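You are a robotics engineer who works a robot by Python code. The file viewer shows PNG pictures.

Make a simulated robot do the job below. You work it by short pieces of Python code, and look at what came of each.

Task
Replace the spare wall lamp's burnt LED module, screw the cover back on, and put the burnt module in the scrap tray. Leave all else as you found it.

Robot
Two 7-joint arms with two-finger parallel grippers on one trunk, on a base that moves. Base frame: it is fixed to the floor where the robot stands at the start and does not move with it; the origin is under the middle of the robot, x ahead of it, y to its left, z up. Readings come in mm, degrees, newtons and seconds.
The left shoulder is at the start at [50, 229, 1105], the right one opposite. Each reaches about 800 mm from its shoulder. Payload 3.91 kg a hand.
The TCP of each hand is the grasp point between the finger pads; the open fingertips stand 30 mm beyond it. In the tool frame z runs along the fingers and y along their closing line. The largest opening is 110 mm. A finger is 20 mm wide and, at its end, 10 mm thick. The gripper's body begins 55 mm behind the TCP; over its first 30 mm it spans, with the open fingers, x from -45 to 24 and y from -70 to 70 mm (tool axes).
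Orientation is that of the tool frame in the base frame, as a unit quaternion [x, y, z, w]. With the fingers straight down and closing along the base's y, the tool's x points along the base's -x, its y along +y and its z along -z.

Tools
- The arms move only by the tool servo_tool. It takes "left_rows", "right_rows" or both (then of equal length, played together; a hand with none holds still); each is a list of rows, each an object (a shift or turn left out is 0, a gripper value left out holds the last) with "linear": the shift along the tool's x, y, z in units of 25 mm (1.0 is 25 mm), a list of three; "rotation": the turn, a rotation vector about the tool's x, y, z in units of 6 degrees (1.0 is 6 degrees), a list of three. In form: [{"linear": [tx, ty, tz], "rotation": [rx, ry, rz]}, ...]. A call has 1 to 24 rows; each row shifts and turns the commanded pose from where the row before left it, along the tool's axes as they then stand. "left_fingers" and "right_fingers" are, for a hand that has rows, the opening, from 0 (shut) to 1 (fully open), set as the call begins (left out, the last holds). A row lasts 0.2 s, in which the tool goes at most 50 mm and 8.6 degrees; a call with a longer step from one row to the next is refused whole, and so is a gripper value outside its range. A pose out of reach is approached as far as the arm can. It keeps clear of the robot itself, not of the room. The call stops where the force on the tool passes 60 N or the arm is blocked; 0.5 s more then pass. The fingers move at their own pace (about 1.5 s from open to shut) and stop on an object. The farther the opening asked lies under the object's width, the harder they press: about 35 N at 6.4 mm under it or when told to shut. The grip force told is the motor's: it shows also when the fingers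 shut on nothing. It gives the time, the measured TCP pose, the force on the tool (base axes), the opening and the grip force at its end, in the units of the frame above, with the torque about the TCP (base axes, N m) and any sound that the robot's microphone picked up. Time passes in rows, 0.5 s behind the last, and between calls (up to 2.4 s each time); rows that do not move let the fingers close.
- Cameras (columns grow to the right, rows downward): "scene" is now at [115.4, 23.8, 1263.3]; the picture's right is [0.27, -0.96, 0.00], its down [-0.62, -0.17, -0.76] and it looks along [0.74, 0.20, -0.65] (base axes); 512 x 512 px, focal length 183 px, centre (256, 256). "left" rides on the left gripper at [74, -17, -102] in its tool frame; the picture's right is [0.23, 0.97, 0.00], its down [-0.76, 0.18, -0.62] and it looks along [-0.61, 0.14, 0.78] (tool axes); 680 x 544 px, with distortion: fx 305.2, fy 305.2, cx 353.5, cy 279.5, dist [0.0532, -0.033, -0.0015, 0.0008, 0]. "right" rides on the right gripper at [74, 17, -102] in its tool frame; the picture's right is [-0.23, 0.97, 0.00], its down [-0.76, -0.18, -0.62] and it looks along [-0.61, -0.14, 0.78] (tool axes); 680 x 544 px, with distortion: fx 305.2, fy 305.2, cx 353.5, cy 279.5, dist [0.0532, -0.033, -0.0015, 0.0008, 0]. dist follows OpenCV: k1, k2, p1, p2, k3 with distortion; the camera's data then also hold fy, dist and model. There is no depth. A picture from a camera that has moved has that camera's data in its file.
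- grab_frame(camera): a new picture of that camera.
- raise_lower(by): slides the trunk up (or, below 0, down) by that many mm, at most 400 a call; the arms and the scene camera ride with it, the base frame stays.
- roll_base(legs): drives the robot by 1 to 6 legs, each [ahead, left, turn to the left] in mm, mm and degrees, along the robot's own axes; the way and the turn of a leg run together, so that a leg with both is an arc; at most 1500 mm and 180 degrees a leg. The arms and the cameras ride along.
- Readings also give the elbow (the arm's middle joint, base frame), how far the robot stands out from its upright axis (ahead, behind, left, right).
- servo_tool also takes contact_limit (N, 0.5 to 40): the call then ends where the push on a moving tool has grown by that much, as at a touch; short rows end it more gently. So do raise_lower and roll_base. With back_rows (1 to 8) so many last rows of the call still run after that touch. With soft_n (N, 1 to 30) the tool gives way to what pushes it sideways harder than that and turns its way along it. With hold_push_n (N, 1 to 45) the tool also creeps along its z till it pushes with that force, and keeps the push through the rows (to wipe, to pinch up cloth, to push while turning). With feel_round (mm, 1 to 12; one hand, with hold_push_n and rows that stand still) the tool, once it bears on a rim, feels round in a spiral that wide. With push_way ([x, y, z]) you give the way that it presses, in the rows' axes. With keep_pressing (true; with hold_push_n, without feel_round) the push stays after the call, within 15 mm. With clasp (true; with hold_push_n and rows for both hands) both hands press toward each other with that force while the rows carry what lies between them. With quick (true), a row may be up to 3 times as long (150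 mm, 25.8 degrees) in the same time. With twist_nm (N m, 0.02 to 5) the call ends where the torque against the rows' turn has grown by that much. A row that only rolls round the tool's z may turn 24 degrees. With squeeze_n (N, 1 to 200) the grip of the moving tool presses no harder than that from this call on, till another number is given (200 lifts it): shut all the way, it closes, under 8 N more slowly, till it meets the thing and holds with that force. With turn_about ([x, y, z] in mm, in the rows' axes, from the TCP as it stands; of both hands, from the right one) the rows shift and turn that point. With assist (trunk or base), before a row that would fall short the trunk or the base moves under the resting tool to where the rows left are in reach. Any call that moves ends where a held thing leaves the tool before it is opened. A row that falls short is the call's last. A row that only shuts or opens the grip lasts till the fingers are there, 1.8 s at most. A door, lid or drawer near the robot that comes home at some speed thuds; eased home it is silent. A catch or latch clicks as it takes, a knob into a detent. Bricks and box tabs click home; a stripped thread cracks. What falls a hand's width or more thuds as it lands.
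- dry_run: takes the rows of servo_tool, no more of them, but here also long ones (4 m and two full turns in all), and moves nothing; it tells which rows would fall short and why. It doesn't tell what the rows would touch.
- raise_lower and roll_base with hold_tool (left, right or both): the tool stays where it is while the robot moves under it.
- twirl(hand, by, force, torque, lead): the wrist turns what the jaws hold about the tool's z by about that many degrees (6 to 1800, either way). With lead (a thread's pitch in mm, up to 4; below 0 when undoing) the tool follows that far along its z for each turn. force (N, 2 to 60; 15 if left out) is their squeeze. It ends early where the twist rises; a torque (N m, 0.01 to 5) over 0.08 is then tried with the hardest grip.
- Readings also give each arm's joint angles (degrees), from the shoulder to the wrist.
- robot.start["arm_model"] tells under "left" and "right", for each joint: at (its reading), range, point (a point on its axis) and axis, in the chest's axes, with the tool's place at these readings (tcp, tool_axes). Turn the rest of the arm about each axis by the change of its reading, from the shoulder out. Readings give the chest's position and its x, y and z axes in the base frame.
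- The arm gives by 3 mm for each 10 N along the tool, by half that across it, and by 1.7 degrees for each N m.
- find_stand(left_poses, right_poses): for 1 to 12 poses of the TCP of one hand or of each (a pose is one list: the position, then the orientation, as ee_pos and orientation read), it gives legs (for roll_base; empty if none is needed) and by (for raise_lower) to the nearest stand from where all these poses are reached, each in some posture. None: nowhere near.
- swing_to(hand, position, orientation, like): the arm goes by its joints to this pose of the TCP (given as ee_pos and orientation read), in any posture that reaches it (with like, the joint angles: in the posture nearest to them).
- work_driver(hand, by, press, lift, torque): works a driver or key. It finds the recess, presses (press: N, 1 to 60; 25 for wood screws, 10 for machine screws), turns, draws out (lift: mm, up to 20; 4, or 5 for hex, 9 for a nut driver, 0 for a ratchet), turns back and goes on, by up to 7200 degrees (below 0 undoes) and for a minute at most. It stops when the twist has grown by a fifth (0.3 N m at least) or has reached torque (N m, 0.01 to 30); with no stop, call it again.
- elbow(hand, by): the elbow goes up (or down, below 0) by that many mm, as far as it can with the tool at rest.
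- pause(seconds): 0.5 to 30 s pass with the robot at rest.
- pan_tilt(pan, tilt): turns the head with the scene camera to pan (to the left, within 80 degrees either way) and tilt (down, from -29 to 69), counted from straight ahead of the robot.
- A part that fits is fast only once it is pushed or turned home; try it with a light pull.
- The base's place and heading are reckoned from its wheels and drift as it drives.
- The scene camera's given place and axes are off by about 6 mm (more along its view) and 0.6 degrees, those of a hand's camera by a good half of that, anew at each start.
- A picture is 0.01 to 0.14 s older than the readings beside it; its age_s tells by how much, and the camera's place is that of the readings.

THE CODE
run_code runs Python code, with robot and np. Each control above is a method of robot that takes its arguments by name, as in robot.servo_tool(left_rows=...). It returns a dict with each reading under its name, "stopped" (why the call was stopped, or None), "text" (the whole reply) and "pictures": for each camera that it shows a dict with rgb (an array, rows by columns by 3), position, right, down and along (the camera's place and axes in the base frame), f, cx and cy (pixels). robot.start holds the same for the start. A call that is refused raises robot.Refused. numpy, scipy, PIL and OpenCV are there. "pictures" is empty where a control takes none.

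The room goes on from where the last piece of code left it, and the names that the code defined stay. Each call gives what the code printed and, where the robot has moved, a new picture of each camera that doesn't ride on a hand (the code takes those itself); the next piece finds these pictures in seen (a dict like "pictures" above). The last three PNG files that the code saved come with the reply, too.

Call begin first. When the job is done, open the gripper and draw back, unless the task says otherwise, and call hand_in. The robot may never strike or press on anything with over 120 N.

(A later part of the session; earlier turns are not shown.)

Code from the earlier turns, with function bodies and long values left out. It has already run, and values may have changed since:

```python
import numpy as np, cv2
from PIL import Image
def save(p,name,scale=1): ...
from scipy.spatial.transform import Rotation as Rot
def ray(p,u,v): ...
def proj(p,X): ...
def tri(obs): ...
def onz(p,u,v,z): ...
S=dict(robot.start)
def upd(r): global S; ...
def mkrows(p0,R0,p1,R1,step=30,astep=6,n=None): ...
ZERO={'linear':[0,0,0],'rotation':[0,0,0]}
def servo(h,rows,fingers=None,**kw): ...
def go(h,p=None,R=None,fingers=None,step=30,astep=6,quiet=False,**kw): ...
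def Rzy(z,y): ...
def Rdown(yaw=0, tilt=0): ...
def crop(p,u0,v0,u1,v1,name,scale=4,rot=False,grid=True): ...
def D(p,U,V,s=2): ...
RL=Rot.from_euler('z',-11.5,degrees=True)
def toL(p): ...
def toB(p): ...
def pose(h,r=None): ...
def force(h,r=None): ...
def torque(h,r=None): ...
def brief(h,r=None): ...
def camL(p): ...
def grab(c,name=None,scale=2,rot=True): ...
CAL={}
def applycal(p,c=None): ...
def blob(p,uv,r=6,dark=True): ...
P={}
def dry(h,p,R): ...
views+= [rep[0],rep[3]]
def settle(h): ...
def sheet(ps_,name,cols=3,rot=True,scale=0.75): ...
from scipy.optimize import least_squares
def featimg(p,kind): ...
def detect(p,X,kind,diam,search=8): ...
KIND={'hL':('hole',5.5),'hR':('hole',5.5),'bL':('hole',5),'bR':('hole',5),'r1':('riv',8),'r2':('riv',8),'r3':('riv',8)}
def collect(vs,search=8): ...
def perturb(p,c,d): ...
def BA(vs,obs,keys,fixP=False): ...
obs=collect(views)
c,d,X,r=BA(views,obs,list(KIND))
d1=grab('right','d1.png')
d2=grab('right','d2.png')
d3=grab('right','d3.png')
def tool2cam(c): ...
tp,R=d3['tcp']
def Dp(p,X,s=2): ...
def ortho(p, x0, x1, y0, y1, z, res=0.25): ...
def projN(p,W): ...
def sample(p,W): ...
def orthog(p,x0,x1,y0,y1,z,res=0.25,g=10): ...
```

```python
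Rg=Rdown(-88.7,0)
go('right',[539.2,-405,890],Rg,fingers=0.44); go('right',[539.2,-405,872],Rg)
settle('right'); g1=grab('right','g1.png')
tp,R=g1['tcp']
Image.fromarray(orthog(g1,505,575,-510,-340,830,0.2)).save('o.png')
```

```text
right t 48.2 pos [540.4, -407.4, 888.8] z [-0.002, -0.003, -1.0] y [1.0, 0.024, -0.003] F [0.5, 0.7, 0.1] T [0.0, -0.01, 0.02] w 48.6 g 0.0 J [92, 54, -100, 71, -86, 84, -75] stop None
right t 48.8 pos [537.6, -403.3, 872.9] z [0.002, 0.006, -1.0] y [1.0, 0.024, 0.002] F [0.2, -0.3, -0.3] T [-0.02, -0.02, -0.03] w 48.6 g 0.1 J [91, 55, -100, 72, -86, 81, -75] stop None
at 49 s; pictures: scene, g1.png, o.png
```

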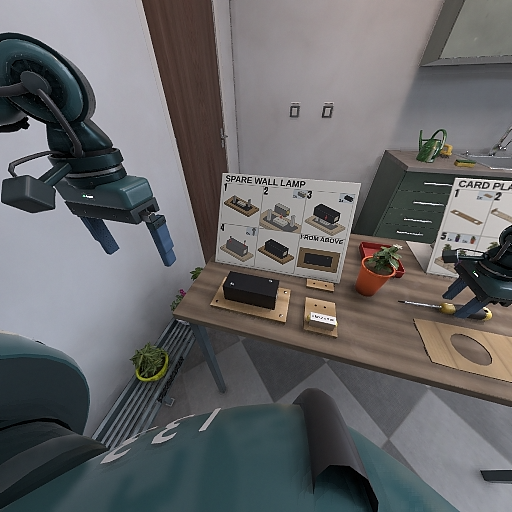

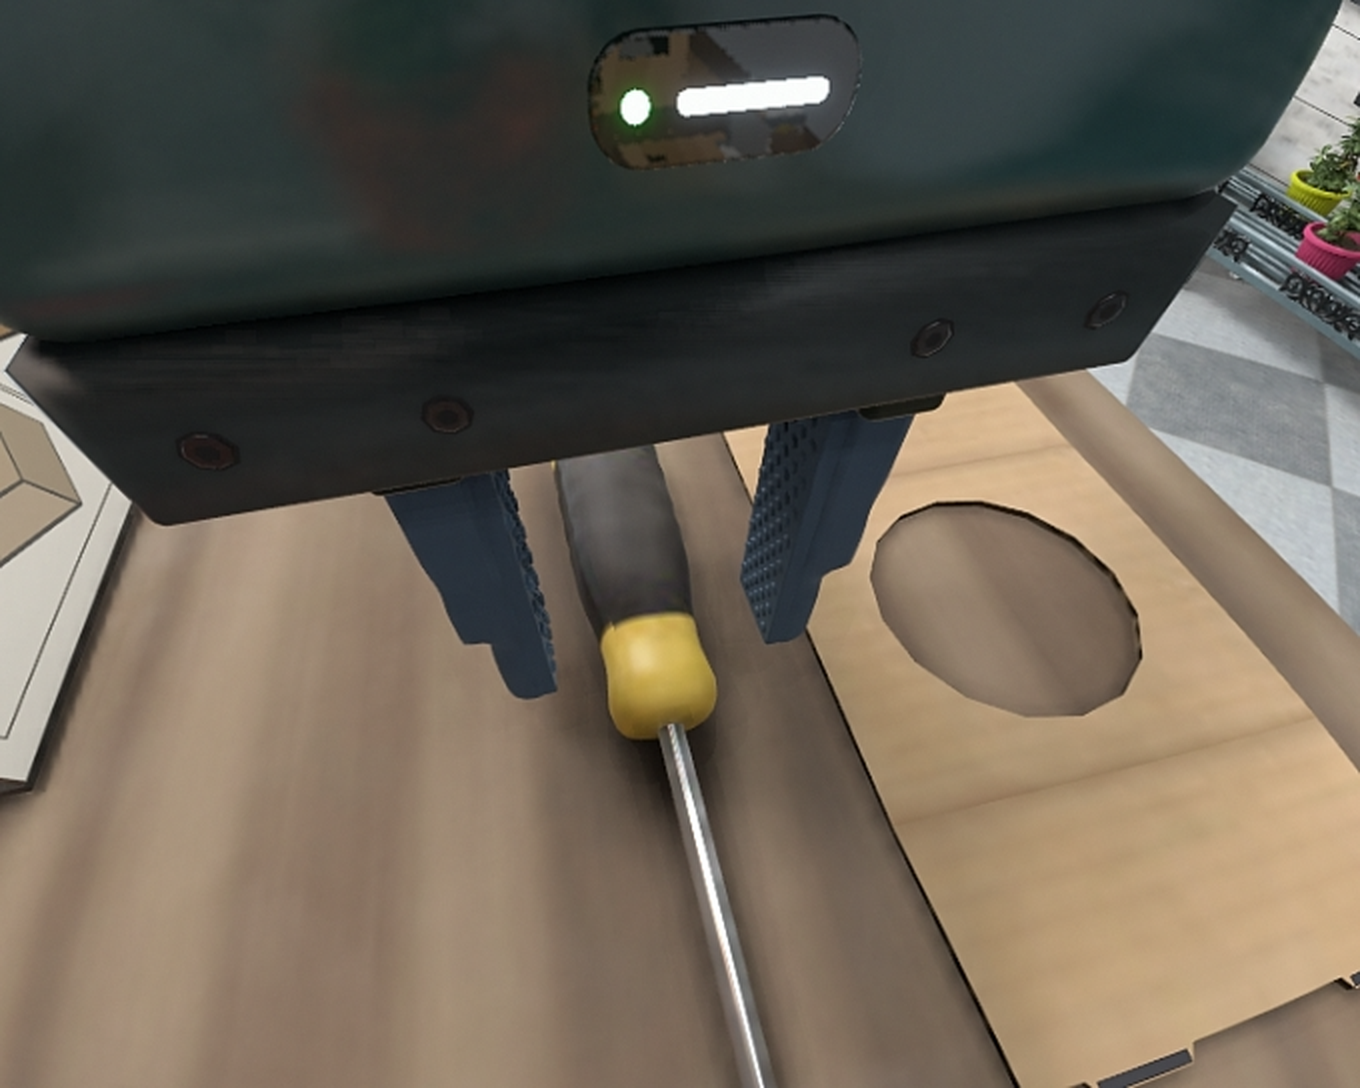

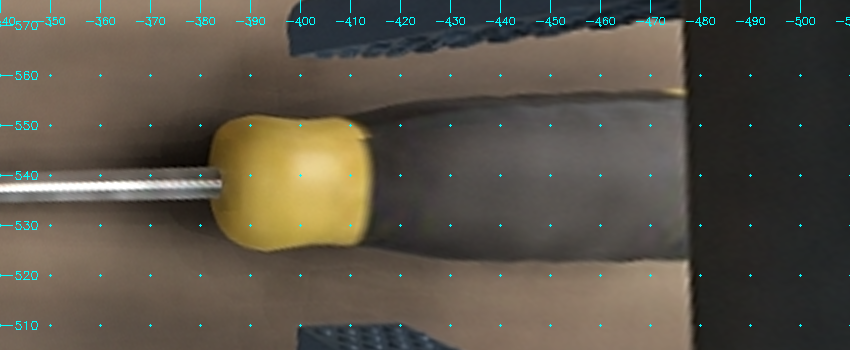

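```python
CMD={}
def resync(h): CMD[h]=pose(h)
def apply_rows(p,R,rows):
    for w in rows:
        p=p+R.apply(np.array(w.get('linear',[0,0,0]),float)*25); R=R*Rot.from_rotvec(np.radians(np.array(w.get('rotation',[0,0,0]),float)*6))
    return p,R
def servo(h,rows,fingers=None,gain=0.3,**kw):
    a={h+'_rows':rows}
    if fingers is not None: a[h+'_fingers']=fingers
    if h not in CMD: resync(h)
    r=upd(robot.servo_tool(**a,**kw))
    p,R=apply_rows(*CMD[h],rows); pm,Rm=pose(h)
    e=(Rm*R.inv()).as_rotvec()
    if r['stopped'] or np.linalg.norm(pm-p)>4 or np.degrees(np.linalg.norm(e))>1.2 or any(k in kw for k in('hold_push_n','soft_n','turn_about')): resync(h)
    else: CMD[h]=(p+gain*(pm-p),Rot.from_rotvec(gain*e)*R)
    return r
def go(h,p=None,R=None,fingers=None,step=30,astep=6,quiet=False,tail=0,**kw):
    if h not in CMD: resync(h)
    p0,R0=CMD[h]
    p=p0 if p is None else np.array(p,float); R=R0 if R is None else R
    rows=mkrows(p0,R0,p,R,step,astep)+[ZERO]*tail
    for i in range(0,len(rows),24):
        r=servo(h,rows[i:i+24],fingers,**kw)
        if r['stopped']: break
    if not quiet: brief(h)
    return r
def rel(h,d,**kw):
    if h not in CMD: resync(h)
    return go(h,CMD[h][0]+np.array(d,float),None,**kw)
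resync('right'); resync('left')
go('right',[539.2,-405,856],Rg,step=10)
r=go('right',[539.2,-405,843],Rg,step=1.0,contact_limit=4)
print(r['text'])
```

```text
right t 49.9 pos [540.2, -404.6, 855.9] z [-0.005, -0.003, -1.0] y [1.0, 0.022, -0.005] F [0.3, 0.9, -0.5] T [0.0, 0.0, 0.01] w 48.6 g 0.0 J [89, 54, -100, 70, -87, 80, -75] stop None
right t 52.5 pos [540.1, -403.2, 850.3] z [-0.002, -0.003, -1.0] y [1.0, 0.022, -0.003] F [-0.3, 0.5, -0.1] T [0.01, 0.0, -0.01] w 48.6 g 0.0 J [88, 54, -100, 70, -87, 79, -75] stop stopped in row 10 (right hand): the force on the tool changed by as much as was asked; the commanded pose now lies on the row's line, as far along as the tool got
time: 52.5
left_ee_pos: [479.1, 329.9, 1083.9]
left_orientation: [0.1, 0.995, 0.0, 0.0]
left_force: [0.6, 1.4, 0.3]
left_torque: [0.0, 0.01, -0.02]
left_width: 109.8
left_gripper_force: 0.0
left_joint angles: [-8.9, 118.6, 34.2, 126.8, -53.5, 90.2, -132.2]
left_elbow: [311.0, 582.2, 1259.6]
right_ee_pos: [571.9, -390.8, 850.3]
right_orientation: [0.767, 0.641, -0.002, 0.0]
right_force: [-0.2, 0.6, -0.1]
right_torque: [0.01, 0.0, -0.01]
right_width: 48.6
right_gripper_force: 0.0
right_joint angles: [88.2, 53.5, -100.1, 69.9, -87.2, 79.0, -75.0]
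right_elbow: [278.7, -394.5, 1094.0]
right joints allow a turn about the tool's z of: [240.0, -90.0]
trunk travel left (down, up): [-327.0, 176.0]
robot x, y, heading: [123.4, 114.5, -11.6]
stands out: [595.0, 295.0, 569.0, 529.0]
chest position: [123.8, 110.6, 1106.7]
chest axes: [[0.9803, -0.1977, 0.0001], [0.1977, 0.9803, 0.0], [-0.0001, 0.0, 1.0]]
head pan, tilt: [15.4, 40.3]
stopped in row 10 (right hand): the force on the tool changed by as much as was asked; the commanded pose now lies on the row's line, as far along as the tool got
at 52 s; pictures: scene
```

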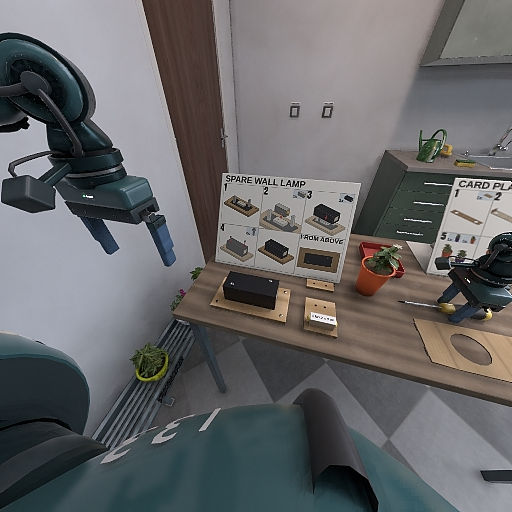

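```python
go('right',[539.3,-405,851.8],Rg)
servo('right',[ZERO]*6,fingers=0.0); brief('right')
DRV_PICK=pose('right'); g2=grab('right')
rel('right',[0,0,15],step=5); rel('right',[0,0,85],step=20,tail=1)
g3=grab('right','g3.png')
```

```text
right t 53.1 pos [537.6, -407.3, 850.0] z [0.007, -0.001, -1.0] y [1.0, 0.024, 0.007] F [-0.3, -0.3, 0.2] T [-0.04, 0.0, 0.01] w 48.6 g 0.0 J [88, 54, -100, 71, -87, 79, -75] stop None
right t 54.8 pos [537.7, -407.4, 850.2] z [0.007, -0.001, -1.0] y [1.0, 0.024, 0.007] F [1.0, -0.5, 0.7] T [0.0, 0.0, -0.02] w 27.9 g 35.1 J [88, 54, -100, 71, -87, 79, -75] stop None
right t 55.8 pos [538.3, -406.3, 867.3] z [0.007, -0.001, -1.0] y [1.0, 0.024, 0.007] F [1.1, -0.7, -0.6] T [-0.01, -0.01, 0.01] w 27.9 g 35.1 J [90, 55, -99, 71, -87, 80, -75] stop None
right t 57.3 pos [538.6, -407.1, 951.8] z [0.007, -0.001, -1.0] y [1.0, 0.024, 0.007] F [-0.8, 0.0, -1.3] T [-0.03, -0.01, -0.01] w 27.9 g 35.1 J [98, 55, -96, 72, -86, 91, -75] stop None
at 57 s; pictures: scene, g3.png
```

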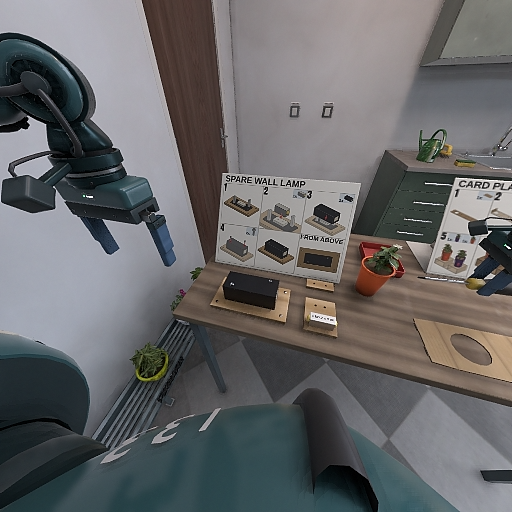

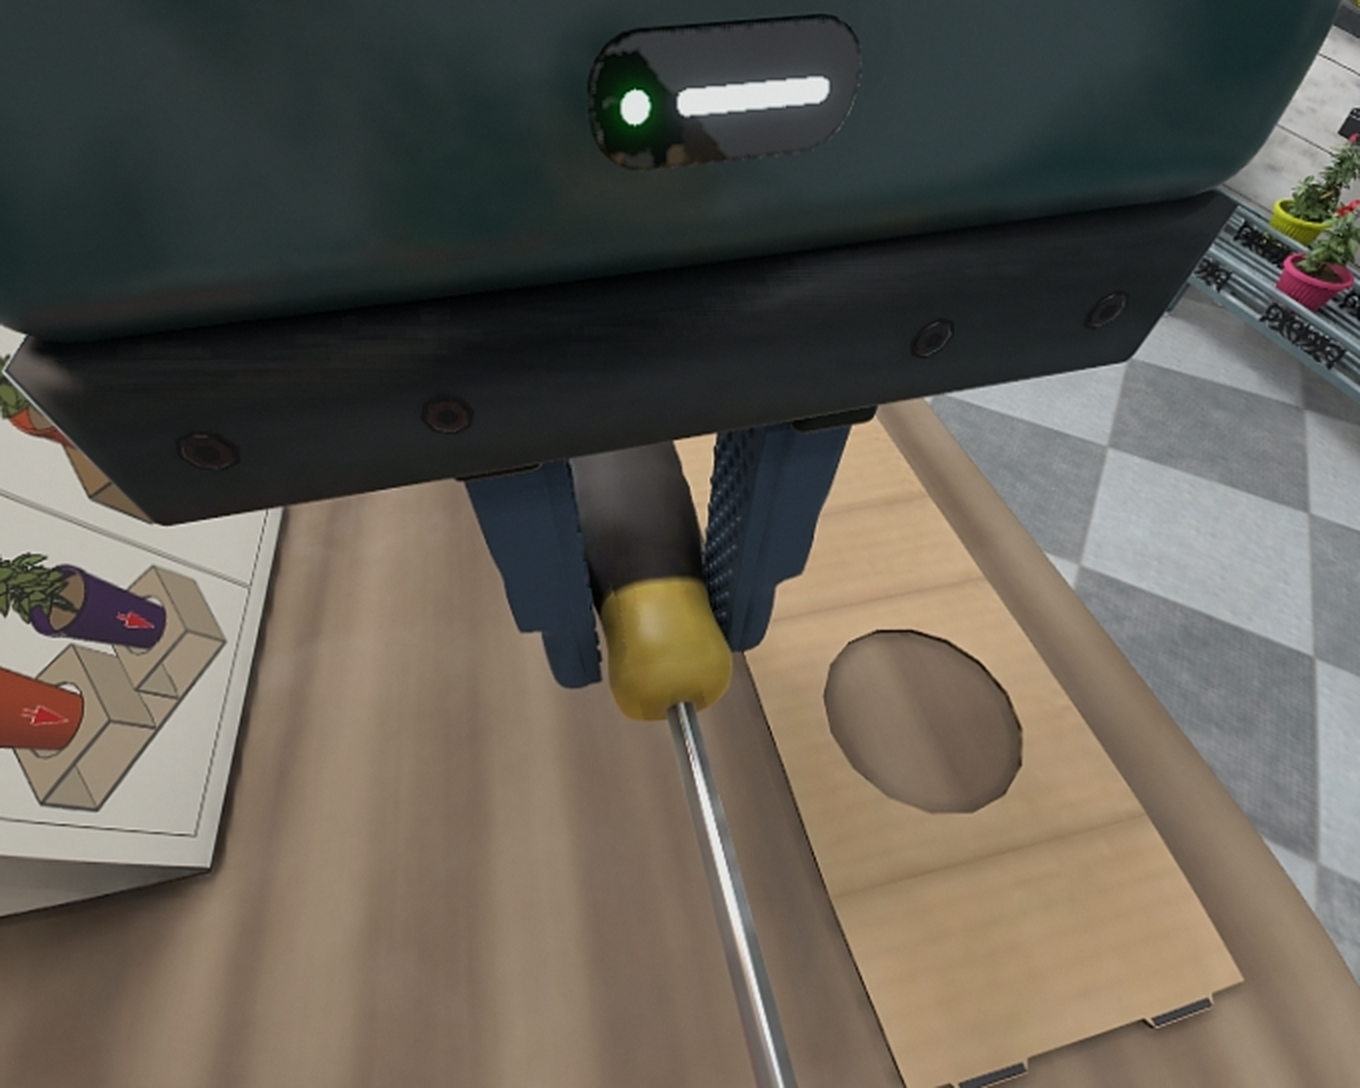

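```python
def servo(h,rows,fingers=None,gain=0.3,**kw):
    a={h+'_rows':rows}
    if fingers is not None: a[h+'_fingers']=fingers
    if h not in CMD: resync(h)
    r=upd(robot.servo_tool(**a,**kw))
    p,R=apply_rows(*CMD[h],rows); pm,Rm=pose(h)
    e=(Rm*R.inv()).as_rotvec()
    if r['stopped'] and "row's line" in r['stopped'] and np.linalg.norm(p-CMD[h][0])>0.5 and np.degrees((R*CMD[h][1].inv()).magnitude())<1.5 and not any(k in kw for k in('hold_push_n','soft_n','turn_about','back_rows')):
        p0=CMD[h][0]; u=(p-p0)/np.linalg.norm(p-p0); CMD[h]=(p0+u*((pm-p0)@u),R)
    elif r['stopped'] or np.linalg.norm(pm-p)>4 or np.degrees(np.linalg.norm(e))>1.2 or any(k in kw for k in('hold_push_n','soft_n','turn_about')): resync(h)
    else: CMD[h]=(p+gain*(pm-p),Rot.from_rotvec(gain*e)*R)
    return r
go('right',[430,-400,1050],Rg)
lv=[]
for Pp,R in [([400,130,1020],Rdown(0,0)),([420,20,990],Rdown(0,0)),([420,-30,970],Rdown(-20,12)),([430,30,980],Rdown(-45,0)),([440,30,990],Rdown(-85,0)),([440,-30,980],Rdown(-85,-15)),([420,0,980],Rdown(25,0))]:
    r=go('left',Pp,R,tail=1)
    if r['stopped']: break
    lv.append(grab('left'))
sheet(lv,'sh.png',cols=3)
```

```text
right t 58.8 pos [428.8, -399.2, 1049.2] z [0.0, 0.0, -1.0] y [1.0, 0.024, 0.0] F [0.5, 0.1, 0.0] T [0.03, -0.01, -0.01] w 27.9 g 35.0 J [109, 71, -91, 97, -81, 106, -64] stop None
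left t 60.7 pos [398.9, 129.8, 1019.4] z [-0.002, -0.0, -1.0] y [-0.0, 1.0, -0.0] F [0.2, -0.1, 0.9] T [-0.02, -0.02, -0.02] w 109.8 g 0.1 J [-47, 147, 58, 112, -58, 74, -116] stop None
left t 61.4 pos [404.6, 100.7, 1011.5] z [0.0, 0.0, -1.0] y [-0.0, 1.0, 0.0] F [-0.1, -0.8, 0.2] T [0.03, 0.04, 0.03] w 109.8 g 0.0 J [-66, 147, 80, 108, -70, 87, -107] stop None
left t 61.8 pos [404.7, 99.3, 1010.6] z [0.003, -0.008, -1.0] y [0.008, 1.0, -0.008] F [0.2, -0.7, -0.7] T [-0.01, 0.01, 0.03] w 109.8 g 0.0 J [-66, 147, 80, 109, -70, 86, -107] stop None
left t 62.3 pos [404.8, 99.3, 1010.5] z [0.003, -0.008, -1.0] y [0.024, 1.0, -0.008] F [-0.2, -0.5, -0.1] T [0.01, -0.01, 0.01] w 109.8 g 0.1 J [-66, 147, 80, 109, -70, 86, -108] stop None
left t 62.6 pos [405.6, 98.7, 1008.3] z [0.003, -0.01, -1.0] y [0.068, 0.998, -0.01] F [0.3, 0.1, -1.2] T [-0.06, 0.02, -0.02] w 109.8 g 0.0 J [-66, 147, 80, 109, -70, 86, -111] stop None
left t 63.0 pos [405.7, 98.8, 1008.3] z [0.005, -0.01, -1.0] y [0.086, 0.996, -0.009] F [-0.0, 0.6, -1.0] T [0.01, -0.02, 0.01] w 109.8 g 0.0 J [-66, 147, 80, 109, -70, 86, -112] stop None
left t 63.5 pos [404.6, 98.8, 1008.0] z [0.005, -0.018, -1.0] y [0.078, 0.997, -0.017] F [-0.1, -0.5, -0.5] T [-0.01, -0.02, -0.03] w 109.8 g 0.1 J [-67, 146, 80, 109, -70, 86, -111] stop None
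at 64 s; pictures: scene, sh.png
```

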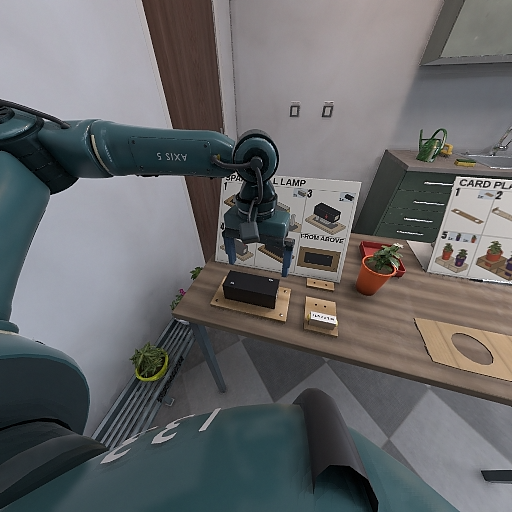

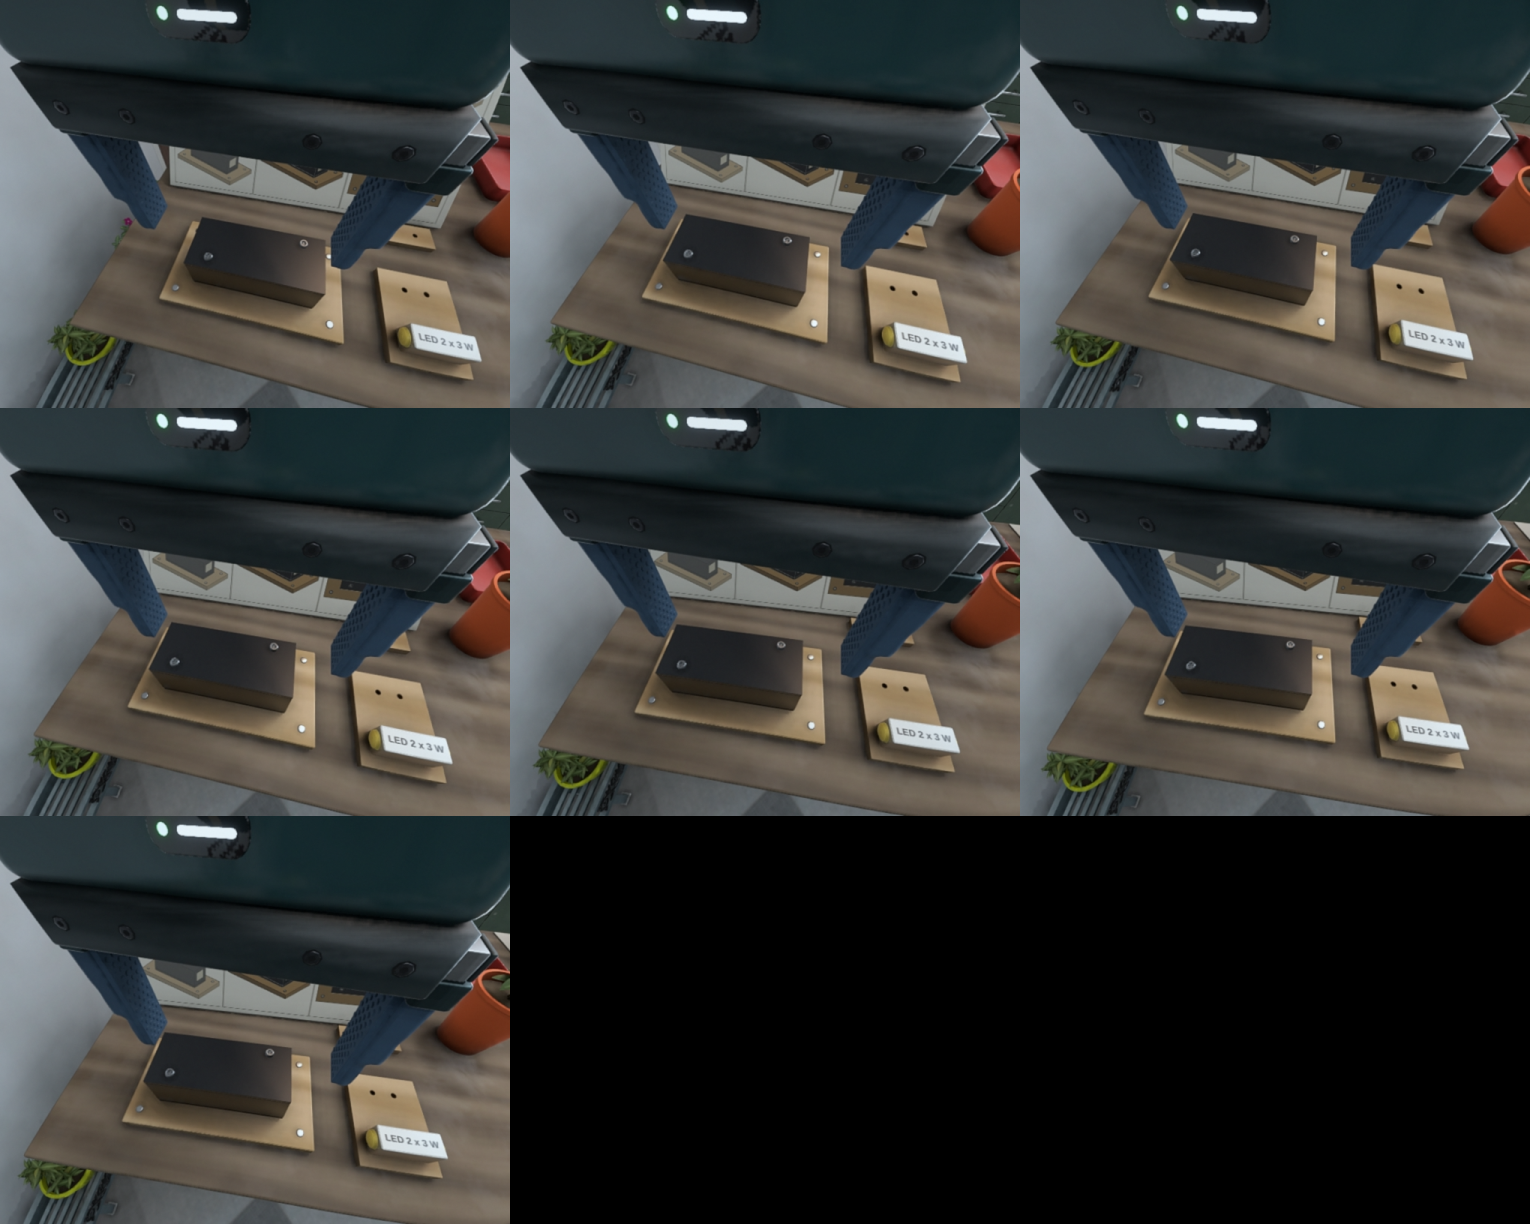

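```python
print(S['text'][-600:])
AM=robot.start['arm_model']
def fk(h,q,allp=False):
    m=AM[h]; R=np.eye(3); t=np.zeros(3); pts=[]
    for i in range(7):
        a=np.array(m['axis'][i]); a=a/np.linalg.norm(a); p=np.array(m['point'][i])
        pts.append(R@p+t)
        Ri=Rot.from_rotvec(a*np.radians(q[i]-m['at'][i])).as_matrix()
        t=t+R@(p-Ri@p); R=R@Ri
    tp=R@np.array(m['tcp'])+t; TR=R@np.array(m['tool_axes']).T
    ch=toL(S['chest position']); CR=RL.inv().as_matrix()@np.array(S['chest axes']).T
    if allp: return [ch+CR@p for p in pts]+[ch+CR@tp]
    return ch+CR@tp, Rot.from_matrix(CR@TR)
for h in('left','right'):
    print(fk(h,S[h+'_joint angles'])[0],pose(h)[0], np.degrees((fk(h,S[h+'_joint angles'])[1]*pose(h)[1].inv()).as_rotvec()))
def ik(h,p,R,q0,w=0.02):
    rg=np.array(AM[h]['range'])
    def f(q):
        a,b=fk(h,q); return np.r_[a-p,np.degrees((b*R.inv()).as_rotvec())*3,(q-q0)*w]
    s=least_squares(f,np.clip(q0,rg[:,0]+1,rg[:,1]-1),bounds=(rg[:,0],rg[:,1]))
    return s.x,np.linalg.norm(s.fun[:6])
for q0 in ([101,15,90,95,79,92,100],[101,15,90,95,79,-92,100],[101,15,90,95,-100,92,-80],[101,15,90,95,-100,-92,-80],[60,40,60,100,-90,90,-100]):
    q,e=ik('left',np.array([400,130,1070.]),Rdown(0),np.array(q0,float)); print(q,round(e,2),fk('left',q,True)[3])
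```

```text
_orientation: [0.767, 0.642, 0.0, 0.0]
right_force: [-0.3, -0.1, -1.1]
right_torque: [-0.02, -0.03, -0.01]
right_width: 27.9
right_gripper_force: 34.9
right_joint angles: [110.7, 70.2, -91.1, 96.4, -80.6, 107.3, -63.7]
right_elbow: [185.8, -426.5, 1148.6]
left joints allow a turn about the tool's z of: [60.0, -280.0]
trunk travel left (down, up): [-325.0, 178.0]
robot x, y, heading: [123.3, 114.5, -11.6]
stands out: [485.0, 295.0, 445.0, 573.0]
chest position: [124.6, 111.4, 1103.9]
chest axes: [[0.9803, -0.1977, -0.0001], [0.1977, 0.9803, 0.0], [0.0001, 0.0, 1.0]]
head pan, tilt: [15.4, 40.3]
[ 405.69   99.12 1008.66] [ 404.63   98.75 1008.  ] [ 0.04  0.07 -0.01]
[ 430.54 -398.48 1050.18] [ 429.19 -399.15 1049.5 ] [ 0.15 -0.05  0.03]
[147.12 -23.   147.    93.53  48.75  92.39 144.53] 106.91 [ 222.87  118.06 1338.03]
[170.    53.14 147.   144.   -62.6  -24.88 172.  ] 274.76 [  98.2   483.55 1275.49]
[ 101.36  -23.    147.    144.   -164.    115.     40.98] 348.26 [ 338.81  118.26 1144.44]
[ 147.13  -23.    147.     93.52 -131.25  -92.4   -35.47] 106.9 [ 222.84  118.06 1338.05]
[  93.68   34.05  -64.7   107.12  -78.17  115.   -103.7 ] 0.03 [ 316.93  387.92 1129.46]
at 64 s; pictures: none, as the robot has not moved
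```

```python
def go(h,p=None,R=None,fingers=None,step=30,astep=6,quiet=False,tail=0,**kw):
    if h not in CMD: resync(h)
    p0,R0=CMD[h]
    p=p0 if p is None else np.array(p,float); R=R0 if R is None else R
    rows=mkrows(p0,R0,p,R,step,astep)+[ZERO]*tail
    for i in range(0,len(rows),24):
        r=servo(h,rows[i:i+24],fingers,**kw)
        if r['stopped']: break
    pm,Rm=pose(h)
    if not r['stopped'] and (np.linalg.norm(pm-p)>6 or np.degrees((Rm*R.inv()).magnitude())>2) and 'hold_push_n' not in kw:
        brief(h); print(r['text'][-500:]); raise RuntimeError('short')
    if not quiet: brief(h)
    return r
resync('left')
go('left',[330,300,1080],Rdown(0))
q1=np.array(S['left_joint angles'])
q2,e=ik('left',np.array([330,300,1080.]),Rdown(0),np.array([q1[0]+180,180-q1[1],q1[2]-180,*q1[3:]])); print(q1,q2,e)
for t in np.linspace(0,1,9):
    pts=fk('left',q1+(q2-q1)*t,True); print(round(t,2),'elbow',pts[3],'wrist',pts[5],'tcp',pts[7])
```

```text
left t 65.6 pos [332.6, 298.5, 1081.7] z [-0.002, 0.004, -1.0] y [0.006, 1.0, 0.004] F [-0.2, 0.3, -0.2] T [0.04, 0.02, 0.01] w 109.8 g 0.1 J [-40, 110, 68, 121, -63, 103, -129] stop None
[ -39.6  110.2   67.6  121.3  -62.7  103.2 -129.1] [ 140.33   70.26 -112.52  121.72  -62.87  102.97 -128.81] 0.00012383291716327804
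0.0 elbow [ 135.43  514.07 1195.81] wrist [ 331.09  298.94 1272.34] tcp [ 331.    299.62 1082.34]
0.12 elbow [  91.67  524.89 1191.45] wrist [ 314.76  341.52 1275.25] tcp [ 318.21  338.94 1085.3 ]
0.25 elbow [  62.71  533.14 1168.8 ] wrist [ 300.85  378.28 1267.41] tcp [ 306.94  361.74 1078.23]
0.38 elbow [  54.65  538.12 1139.1 ] wrist [ 296.17  399.5  1252.54] tcp [ 303.54  364.99 1065.85]
0.5 elbow [  66.88  539.46 1114.91] wrist [ 302.84  400.43 1239.07] tcp [ 308.59  351.28 1055.63]
0.62 elbow [  92.4   537.23 1106.51] wrist [ 316.16  382.4  1234.49] tcp [ 317.64  328.07 1052.44]
0.75 elbow [ 119.92  531.91 1118.93] wrist [ 328.18  352.34 1240.59] tcp [ 325.59  305.49 1056.48]
0.88 elbow [ 137.13  524.24 1150.59] wrist [ 333.19  320.98 1253.85] tcp [ 329.98  293.7  1065.84]
1.0 elbow [ 134.13  515.09 1193.81] wrist [ 329.96  300.   1270.  ] tcp [ 330.  300. 1080.]
at 66 s; pictures: scene
```

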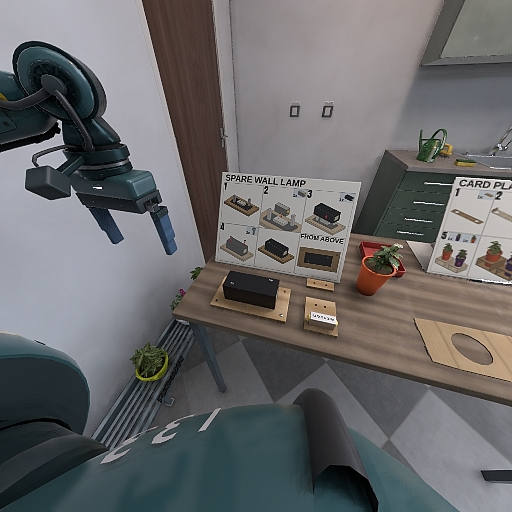

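```python
def swing(h,p,R,like):
    r=upd(robot.swing_to(hand=h,position=toB(p).tolist(),orientation=(RL*R).as_quat().tolist(),like=[float(x) for x in like]))
    CMD[h]=(np.array(p,float),R); brief(h); return r
r=swing('left',[330,300,1080],Rdown(0),[125,70,-100,121,-65,108,-129])
print(r['text'][-300:])
lv=lv[:2]
for Pp,R in [([400,130,1020],Rdown(0,0)),([420,20,990],Rdown(0,0)),([420,-30,970],Rdown(-20,12)),([430,30,980],Rdown(-45,0)),([440,30,990],Rdown(-85,0)),([420,-10,980],Rdown(-85,-10)),([420,0,980],Rdown(25,0))]:
    r=go('left',Pp,R,tail=1)
    if r['stopped']: break
    lv.append(grab('left'))
sheet(lv,'sh.png',cols=3)
```

```text
left t 71.6 pos [330.4, 300.4, 1080.7] z [-0.0, 0.002, -1.0] y [-0.002, 1.0, 0.002] F [0.4, 0.8, 0.4] T [0.04, -0.0, -0.02] w 109.8 g 0.1 J [125, 71, -95, 122, -65, 108, -126] stop None
.8, 1144.9]
trunk travel left (down, up): [-325.0, 178.0]
robot x, y, heading: [123.3, 114.5, -11.6]
stands out: [485.0, 295.0, 580.0, 573.0]
chest position: [124.0, 112.0, 1104.6]
chest axes: [[0.9803, -0.1978, -0.0002], [0.1978, 0.9803, 0.0002], [0.0001, -0.0002, 1.0]]
head pan, tilt: [15.4, 40.3]
left t 73.4 pos [399.6, 129.7, 1020.9] z [-0.002, 0.002, -1.0] y [-0.002, 1.0, 0.002] F [0.5, 0.2, -0.3] T [-0.03, -0.05, -0.01] w 109.8 g 0.1 J [115, 38, -99, 111, -70, 89, -109] stop None
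left t 74.9 pos [420.4, 18.1, 991.0] z [-0.002, 0.002, -1.0] y [-0.002, 1.0, 0.002] F [-0.2, -0.7, -0.5] T [-0.02, 0.02, 0.0] w 109.8 g 0.0 J [110, 18, -101, 97, -71, 84, -103] stop None
left t 76.2 pos [419.9, -27.9, 968.7] z [0.2, -0.073, -0.977] y [0.346, 0.938, 0.001] F [0.8, 0.5, 0.5] T [-0.01, 0.01, -0.03] w 109.8 g 0.1 J [109, 13, -101, 102, -85, 75, -112] stop None
left t 77.6 pos [429.5, 29.3, 978.7] z [-0.002, -0.001, -1.0] y [0.711, 0.703, -0.003] F [0.2, 0.1, 0.2] T [0.03, 0.02, 0.0] w 109.8 g 0.0 J [106, 20, -98, 97, -75, 86, -150] stop None
left t 79.1 pos [437.8, 30.8, 986.1] z [0.0, 0.0, -1.0] y [0.934, 0.358, 0.0] F [0.2, 1.1, 1.2] T [0.01, 0.03, 0.0] w 109.8 g 0.1 J [92, 19, -80, 96, -87, 101, -172] stop None

right_width: 27.9
right_gripper_force: 35.4
right_joint angles: [110.4, 70.2, -90.7, 96.3, -80.7, 107.5, -63.7]
right_elbow: [184.5, -424.0, 1146.9]
left joints allow a turn about the tool's z of: [0.0, -340.0]
trunk travel left (down, up): [-325.0, 178.0]
robot x, y, heading: [123.3, 114.5, -11.6]
stands out: [505.0, 295.0, 372.0, 573.0]
chest position: [123.3, 110.9, 1103.7]
chest axes: [[0.9803, -0.1977, -0.0001], [0.1977, 0.9803, 0.0001], [0.0001, -0.0002, 1.0]]
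head pan, tilt: [15.4, 40.3]
Traceback (most recent call last):
  File "code22", line 9, in <module>
    r=go('left',Pp,R,tail=1)
  File "code21", line 12, in go
    brief(h); print(r['text'][-500:]); raise RuntimeError('short')
                                       ^^^^^^^^^^^^^^^^^^^^^^^^^^^
RuntimeError: short
at 79 s; pictures: scene
```

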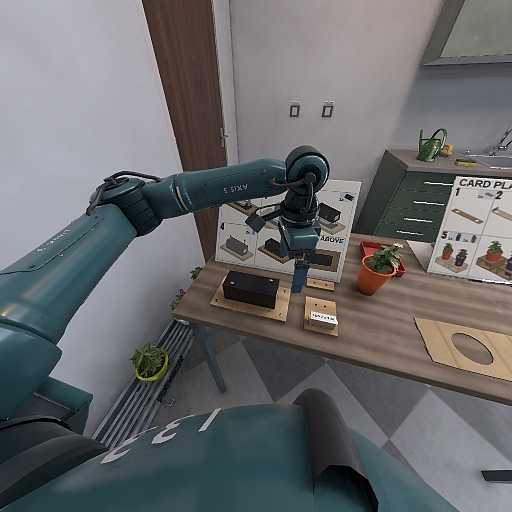

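```python
resync('left'); lv.append(grab('left'))
for Pp,R in [([420,0,980],Rdown(25,0)),([440,-10,980],Rdown(80,0)),([440,40,990],Rdown(90,-15))]:
    r=go('left',Pp,R,tail=1)
    if r['stopped']: break
    lv.append(grab('left'))
go('left',[380,170,1080],Rdown(20))
obsl=collect(lv); print(len(obsl))
cl,dl,Xl,rl=BA(lv,obsl,list(KIND)); print({k:Xl[k]-P[k] for k in Xl})
cl2,dl2,_,_=BA(lv,obsl,list(KIND),fixP=True)
```

```text
left t 82.6 pos [418.0, 0.2, 980.5] z [0.002, 0.001, -1.0] y [-0.427, 0.904, -0.0] F [0.4, -0.7, 0.3] T [0.02, -0.02, 0.0] w 109.8 g 0.2 J [93, 15, -81, 96, -86, 100, -73] stop None
left t 84.9 pos [438.5, -10.1, 979.8] z [-0.004, 0.001, -1.0] y [-0.985, 0.174, 0.004] F [-0.9, 0.2, -0.1] T [0.0, -0.01, 0.02] w 109.8 g 0.0 J [94, 12, -82, 89, -86, 99, -22] stop None
left t 86.2 pos [438.2, 39.9, 990.7] z [0.003, -0.259, -0.966] y [-1.0, 0.003, -0.004] F [0.6, -0.4, 0.7] T [-0.04, -0.03, -0.01] w 109.8 g 0.1 J [89, 29, -75, 101, -84, 90, -17] stop None
left t 89.0 pos [380.7, 171.3, 1080.5] z [-0.003, 0.003, -1.0] y [-0.338, 0.941, 0.004] F [-0.2, 0.2, 0.0] T [-0.01, 0.03, 0.0] w 109.8 g 0.1 J [111, 45, -82, 112, -67, 105, -90] stop None
53
rms px 0.09693757148472144 cal [-2.   -0.02  2.55] [-0.08  0.17  0.19] sd [0.79 1.56 1.67] [0.2  0.18 0.19]
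bad []
[[-0.3   0.28  0.14  0.03  0.03 -0.02]
 [-0.02 -0.65  0.01 -0.07  0.01  0.04]
 [ 0.16  0.37 -0.19  0.07  0.   -0.04]
 [ 0.11  0.2   0.86 -0.   -0.03  0.04]
 [-0.31 -0.06 -0.47  0.01  0.02 -0.01]
 [-0.12  1.27 -0.15  0.05  0.02  0.06]
 [-0.04 -1.39 -0.17 -0.07 -0.01 -0.03]
 [ 0.52 -0.19  0.59 -0.01 -0.04 -0.04]
 [-0.32  0.59 -0.48  0.03  0.02  0.01]
 [ 0.35 -0.55  0.02 -0.04 -0.02 -0.01]]
{'hL': array([-1.2 , -0.3 ,  1.78]), 'hR': array([-1.36, -0.24,  1.82]), 'bL': array([-1.18, -0.84,  1.74]), 'bR': array([-1.43, -0.95,  1.84]), 'r1': array([-0.86, -0.7 ,  1.73]), 'r2': array([-0.58, -0.13,  1.4 ]), 'r3': array([ 0.36, -0.96,  1.34])}
rms px 0.11477813505839432 cal [-3.09  0.61  3.62] [0.12 0.5  0.02] sd [0.44 0.56 0.27] [0.11 0.07 0.05]
bad []
[[-0.56  0.46  0.48  0.05  0.04 -0.02]
 [-0.15 -0.5   0.24 -0.05  0.02  0.04]
 [-0.08  0.55  0.15  0.09  0.02 -0.05]
 [ 0.33  0.27  0.75  0.   -0.05  0.02]
 [-0.03  0.26 -0.9   0.04  0.01  0.  ]
 [ 0.06  1.82 -0.22  0.07  0.02  0.07]
 [ 0.28 -0.73 -0.33 -0.04 -0.01 -0.01]
 [ 0.91 -0.3   0.38 -0.01 -0.05 -0.02]
 [ 0.51  0.4  -0.52  0.02 -0.03  0.  ]
 [ 1.27 -0.27 -0.16 -0.01 -0.07  0.01]]
at 89 s; pictures: scene
```

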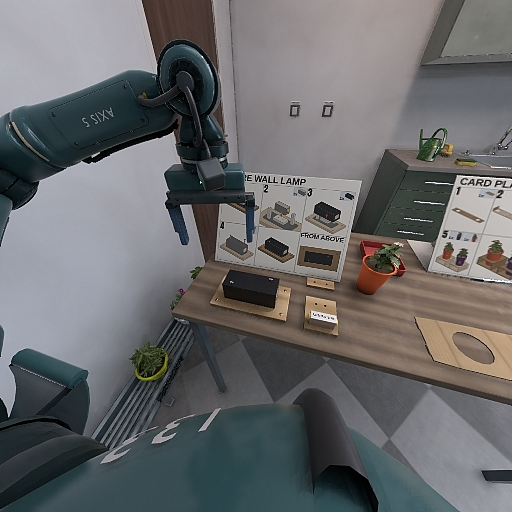

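```python
def BA2(vs,obs,keys):
    n=len(vs)
    def un(x):
        c={'right':x[:6],'left':x[6:12]}; d=x[12:12+6*n].reshape(n,6); X={k:x[12+6*n+3*j:15+6*n+3*j] for j,k in enumerate(keys)}
        return c,d,X
    def res(x):
        c,d,X=un(x); qs=[perturb(p,c[p['cam']],d[i]) for i,p in enumerate(vs)]
        r=[(proj(qs[i],X[k])-uv)/0.15 for i,k,uv in obs]
        return np.r_[np.concatenate(r),x[:3]/2.5,x[3:6]/np.radians(.35),x[6:9]/2.5,x[9:12]/np.radians(.35),(d[:,:3]/0.65).ravel(),(d[:,3:]/np.radians(.07)).ravel(),(X['r1'][2]-X['r3'][2])/.2,(X['r1'][2]-X['r2'][2])/.2]
    x0=np.r_[np.zeros(12+6*n),np.concatenate([P[k] for k in keys])]
    s=least_squares(res,x0,loss='soft_l1',f_scale=2,x_scale='jac')
    c,d,X=un(s.x); r=res(s.x)[:2*len(obs)].reshape(-1,2)*.15
    print('rms',np.sqrt((r**2).mean()),{k:np.r_[v[:3],np.degrees(v[3:])] for k,v in c.items()})
    return c,d,X
allv=views+lv; allo=obs+[(i+len(views),k,uv) for i,k,uv in obsl]
cc,dd,XX=BA2(allv,allo,list(KIND)); print(XX)
CAL.update(cc); P.update(XX)
allv=[perturb(p,cc[p['cam']],dd[i]) for i,p in enumerate(allv)]
views=allv[:len(views)]; lv=allv[len(views):]
print('sA',tri([D(views[0],144,867),D(views[2],281,730)]),'sB',tri([D(views[0],480,675),D(views[2],572,562)]))
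print('c FR',tri([D(views[0],545,638),D(views[2],631,529)]),'c NL',tri([D(views[0],55,931),D(views[2],202,787)]),'c NR',tri([D(views[0],568,798),D(views[2],666,678),D(views[1],393,820)]))
Image.fromarray(np.vstack([orthog(p,395,480,40,205,889,0.2) for p in (views[0],views[2],views[9])])).save('o.png')
```

```text
rms 0.075266381995407 {'right': array([-0.12,  3.32,  0.8 ,  0.04,  0.27,  0.29]), 'left': array([-2.79,  0.45,  2.74, -0.01,  0.35,  0.22])}
{'hL': array([455.11, -54.29, 833.  ]), 'hR': array([455.39, -78.12, 833.06]), 'bL': array([536.64, -47.94, 831.95]), 'bR': array([536.92, -82.69, 832.15]), 'r1': array([475.77,  33.13, 836.22]), 'r2': array([396.34,  32.31, 836.01]), 'r3': array([394.13, 211.62, 836.13])}
sA (array([416.21, 170.16, 895.83]), [0.06, 0.06]) sB (array([454.17,  75.48, 893.69]), [0.01, 0.01])
c FR (array([463.02,  51.79, 893.95]), [0.12, 0.12]) c NL (array([405.43, 192.67, 892.77]), [0.02, 0.02]) c NR (array([407.2 ,  51.63, 890.35]), [0.83, 0.37, 0.46])
at 89 s; pictures: o.png
```

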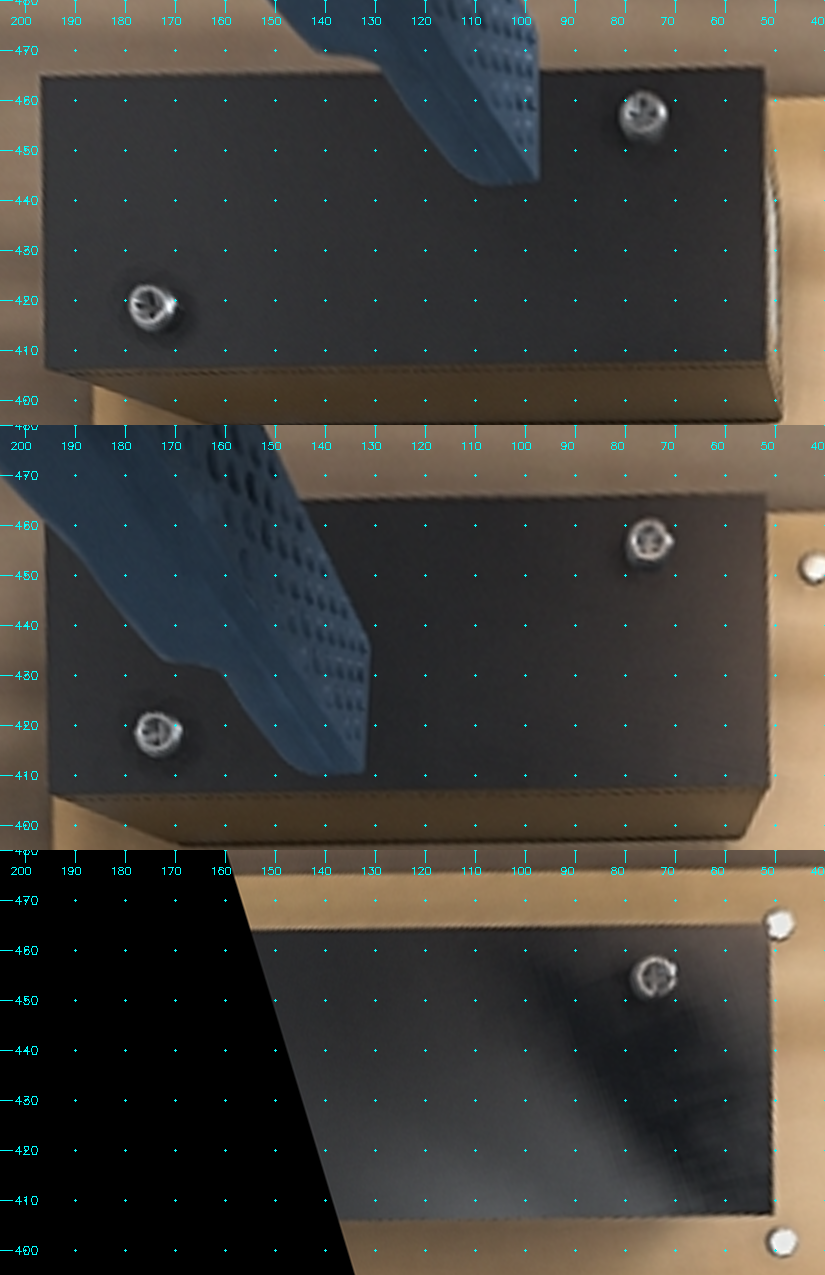

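```python
def tile(ims,cols):
    ims=list(ims)
    while len(ims)%cols: ims.append(np.zeros_like(ims[0]))
    return np.vstack([np.hstack(ims[i:i+cols]) for i in range(0,len(ims),cols)])
def patch(p,X,half=8,res=0.08,circ=None):
    a=ortho(p,X[0]-half,X[0]+half,X[1]-half,X[1]+half,X[2],res).copy()
    n=int(round(half/res)); a=a[:2*n,:2*n].copy()
    cv2.drawMarker(a,(n,n),(255,0,0),cv2.MARKER_CROSS,9,1)
    if circ: cv2.circle(a,(n,n),int(circ/2/res),(0,255,0),1)
    return a
sA=np.array([416.2,170.5,895.]); sB=np.array([453.7,74.8,895.])
ims=[patch(p,sA,circ=8) for p in (views[0],views[2],views[3],lv[0],lv[1],lv[2],lv[3])]+[patch(p,sB,circ=8) for p in (views[0],views[2],views[5],views[7],views[8],views[9],views[10],lv[0],lv[2],lv[3],lv[5],lv[6],lv[8],lv[9])]
Image.fromarray(tile(ims,7)).save('o.png')
```

```text
at 89 s; pictures: o.png
```

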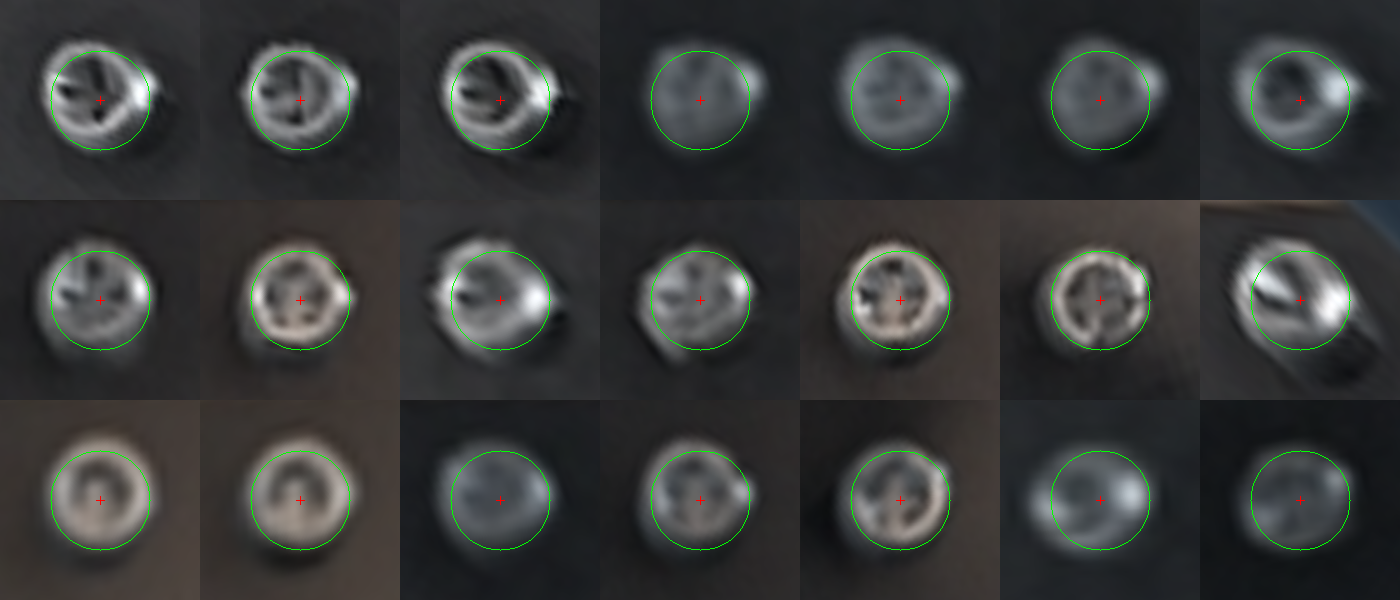

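```python
sA=np.array([416.8,170.6,895.5]); sB=np.array([454.0,75.0,895.5])
upd(robot.raise_lower(by=60)); resync('left'); resync('right'); brief('left'); brief('right')
go('right',[420,-300,1070],Rdown(-20,15))
dry('right',[420,-120,1030],Rdown(50,90))
q=np.array(S['right_joint angles'])
for yaw in(30,50,70):
    print(ik('right',np.array([420,-100,1030.]),Rdown(yaw,90),q))
```

```text
left t 90.3 pos [380.2, 170.1, 1140.0] z [-0.004, -0.001, -1.0] y [-0.342, 0.94, 0.0] F [0.0, 0.8, -0.2] T [-0.0, -0.03, 0.01] w 109.8 g 0.0 J [111, 45, -83, 112, -67, 105, -90] stop None
right t 90.3 pos [431.0, -399.2, 1108.8] z [0.0, 0.0, -1.0] y [1.0, 0.024, 0.0] F [-0.9, -1.2, 0.0] T [-0.04, 0.03, -0.01] w 27.8 g 35.0 J [111, 70, -91, 96, -80, 108, -64] stop None
right t 93.1 pos [419.3, -299.1, 1070.9] z [0.242, -0.092, -0.966] y [0.344, 0.939, -0.003] F [0.0, -0.5, -0.6] T [0.0, 0.0, -0.02] w 27.8 g 34.8 J [105, 68, -89, 120, -92, 96, -108] stop None
every row is in reach
(array([  -4.67,   23.3 ,  -18.21,  140.02, -164.  ,   35.54, -172.  ]), np.float64(4.43424492316688))
(array([  17.05,   57.81,  -38.96,  133.01, -162.31,   10.28, -142.87]), np.float64(0.05109085619047714))
(array([  78.05,   67.13, -103.4 ,  121.14, -142.85,  -21.94, -146.43]), np.float64(0.028152706849737606))
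at 93 s; pictures: scene
```

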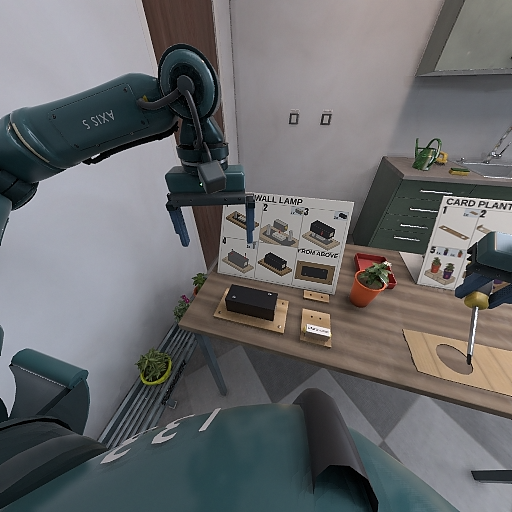

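```python
go('right',[420,-120,1030],Rdown(50,90),tail=1)
print(toL(S['right_elbow']))
h1=grab('right','h1.png')
go('left',[400,0,1140],Rdown(-40,0),tail=1)
h2=grab('left','h2.png')
```

```text
right t 97.3 pos [420.8, -120.4, 1030.5] z [0.645, 0.764, -0.003] y [-0.764, 0.645, 0.001] F [0.2, -0.7, -1.4] T [-0.01, 0.03, -0.01] w 27.8 g 35.0 J [15, 62, -37, 133, -165, 7, -137] stop None
[ 105.38 -499.93 1016.6 ]
left t 99.6 pos [401.0, -0.5, 1140.7] z [-0.003, 0.003, -1.0] y [0.642, 0.767, 0.0] F [-0.0, -0.4, 0.6] T [-0.02, -0.0, -0.01] w 109.8 g 0.1 J [109, 14, -82, 92, -70, 102, -139] stop None
at 100 s; pictures: scene, h1.png, h2.png
```

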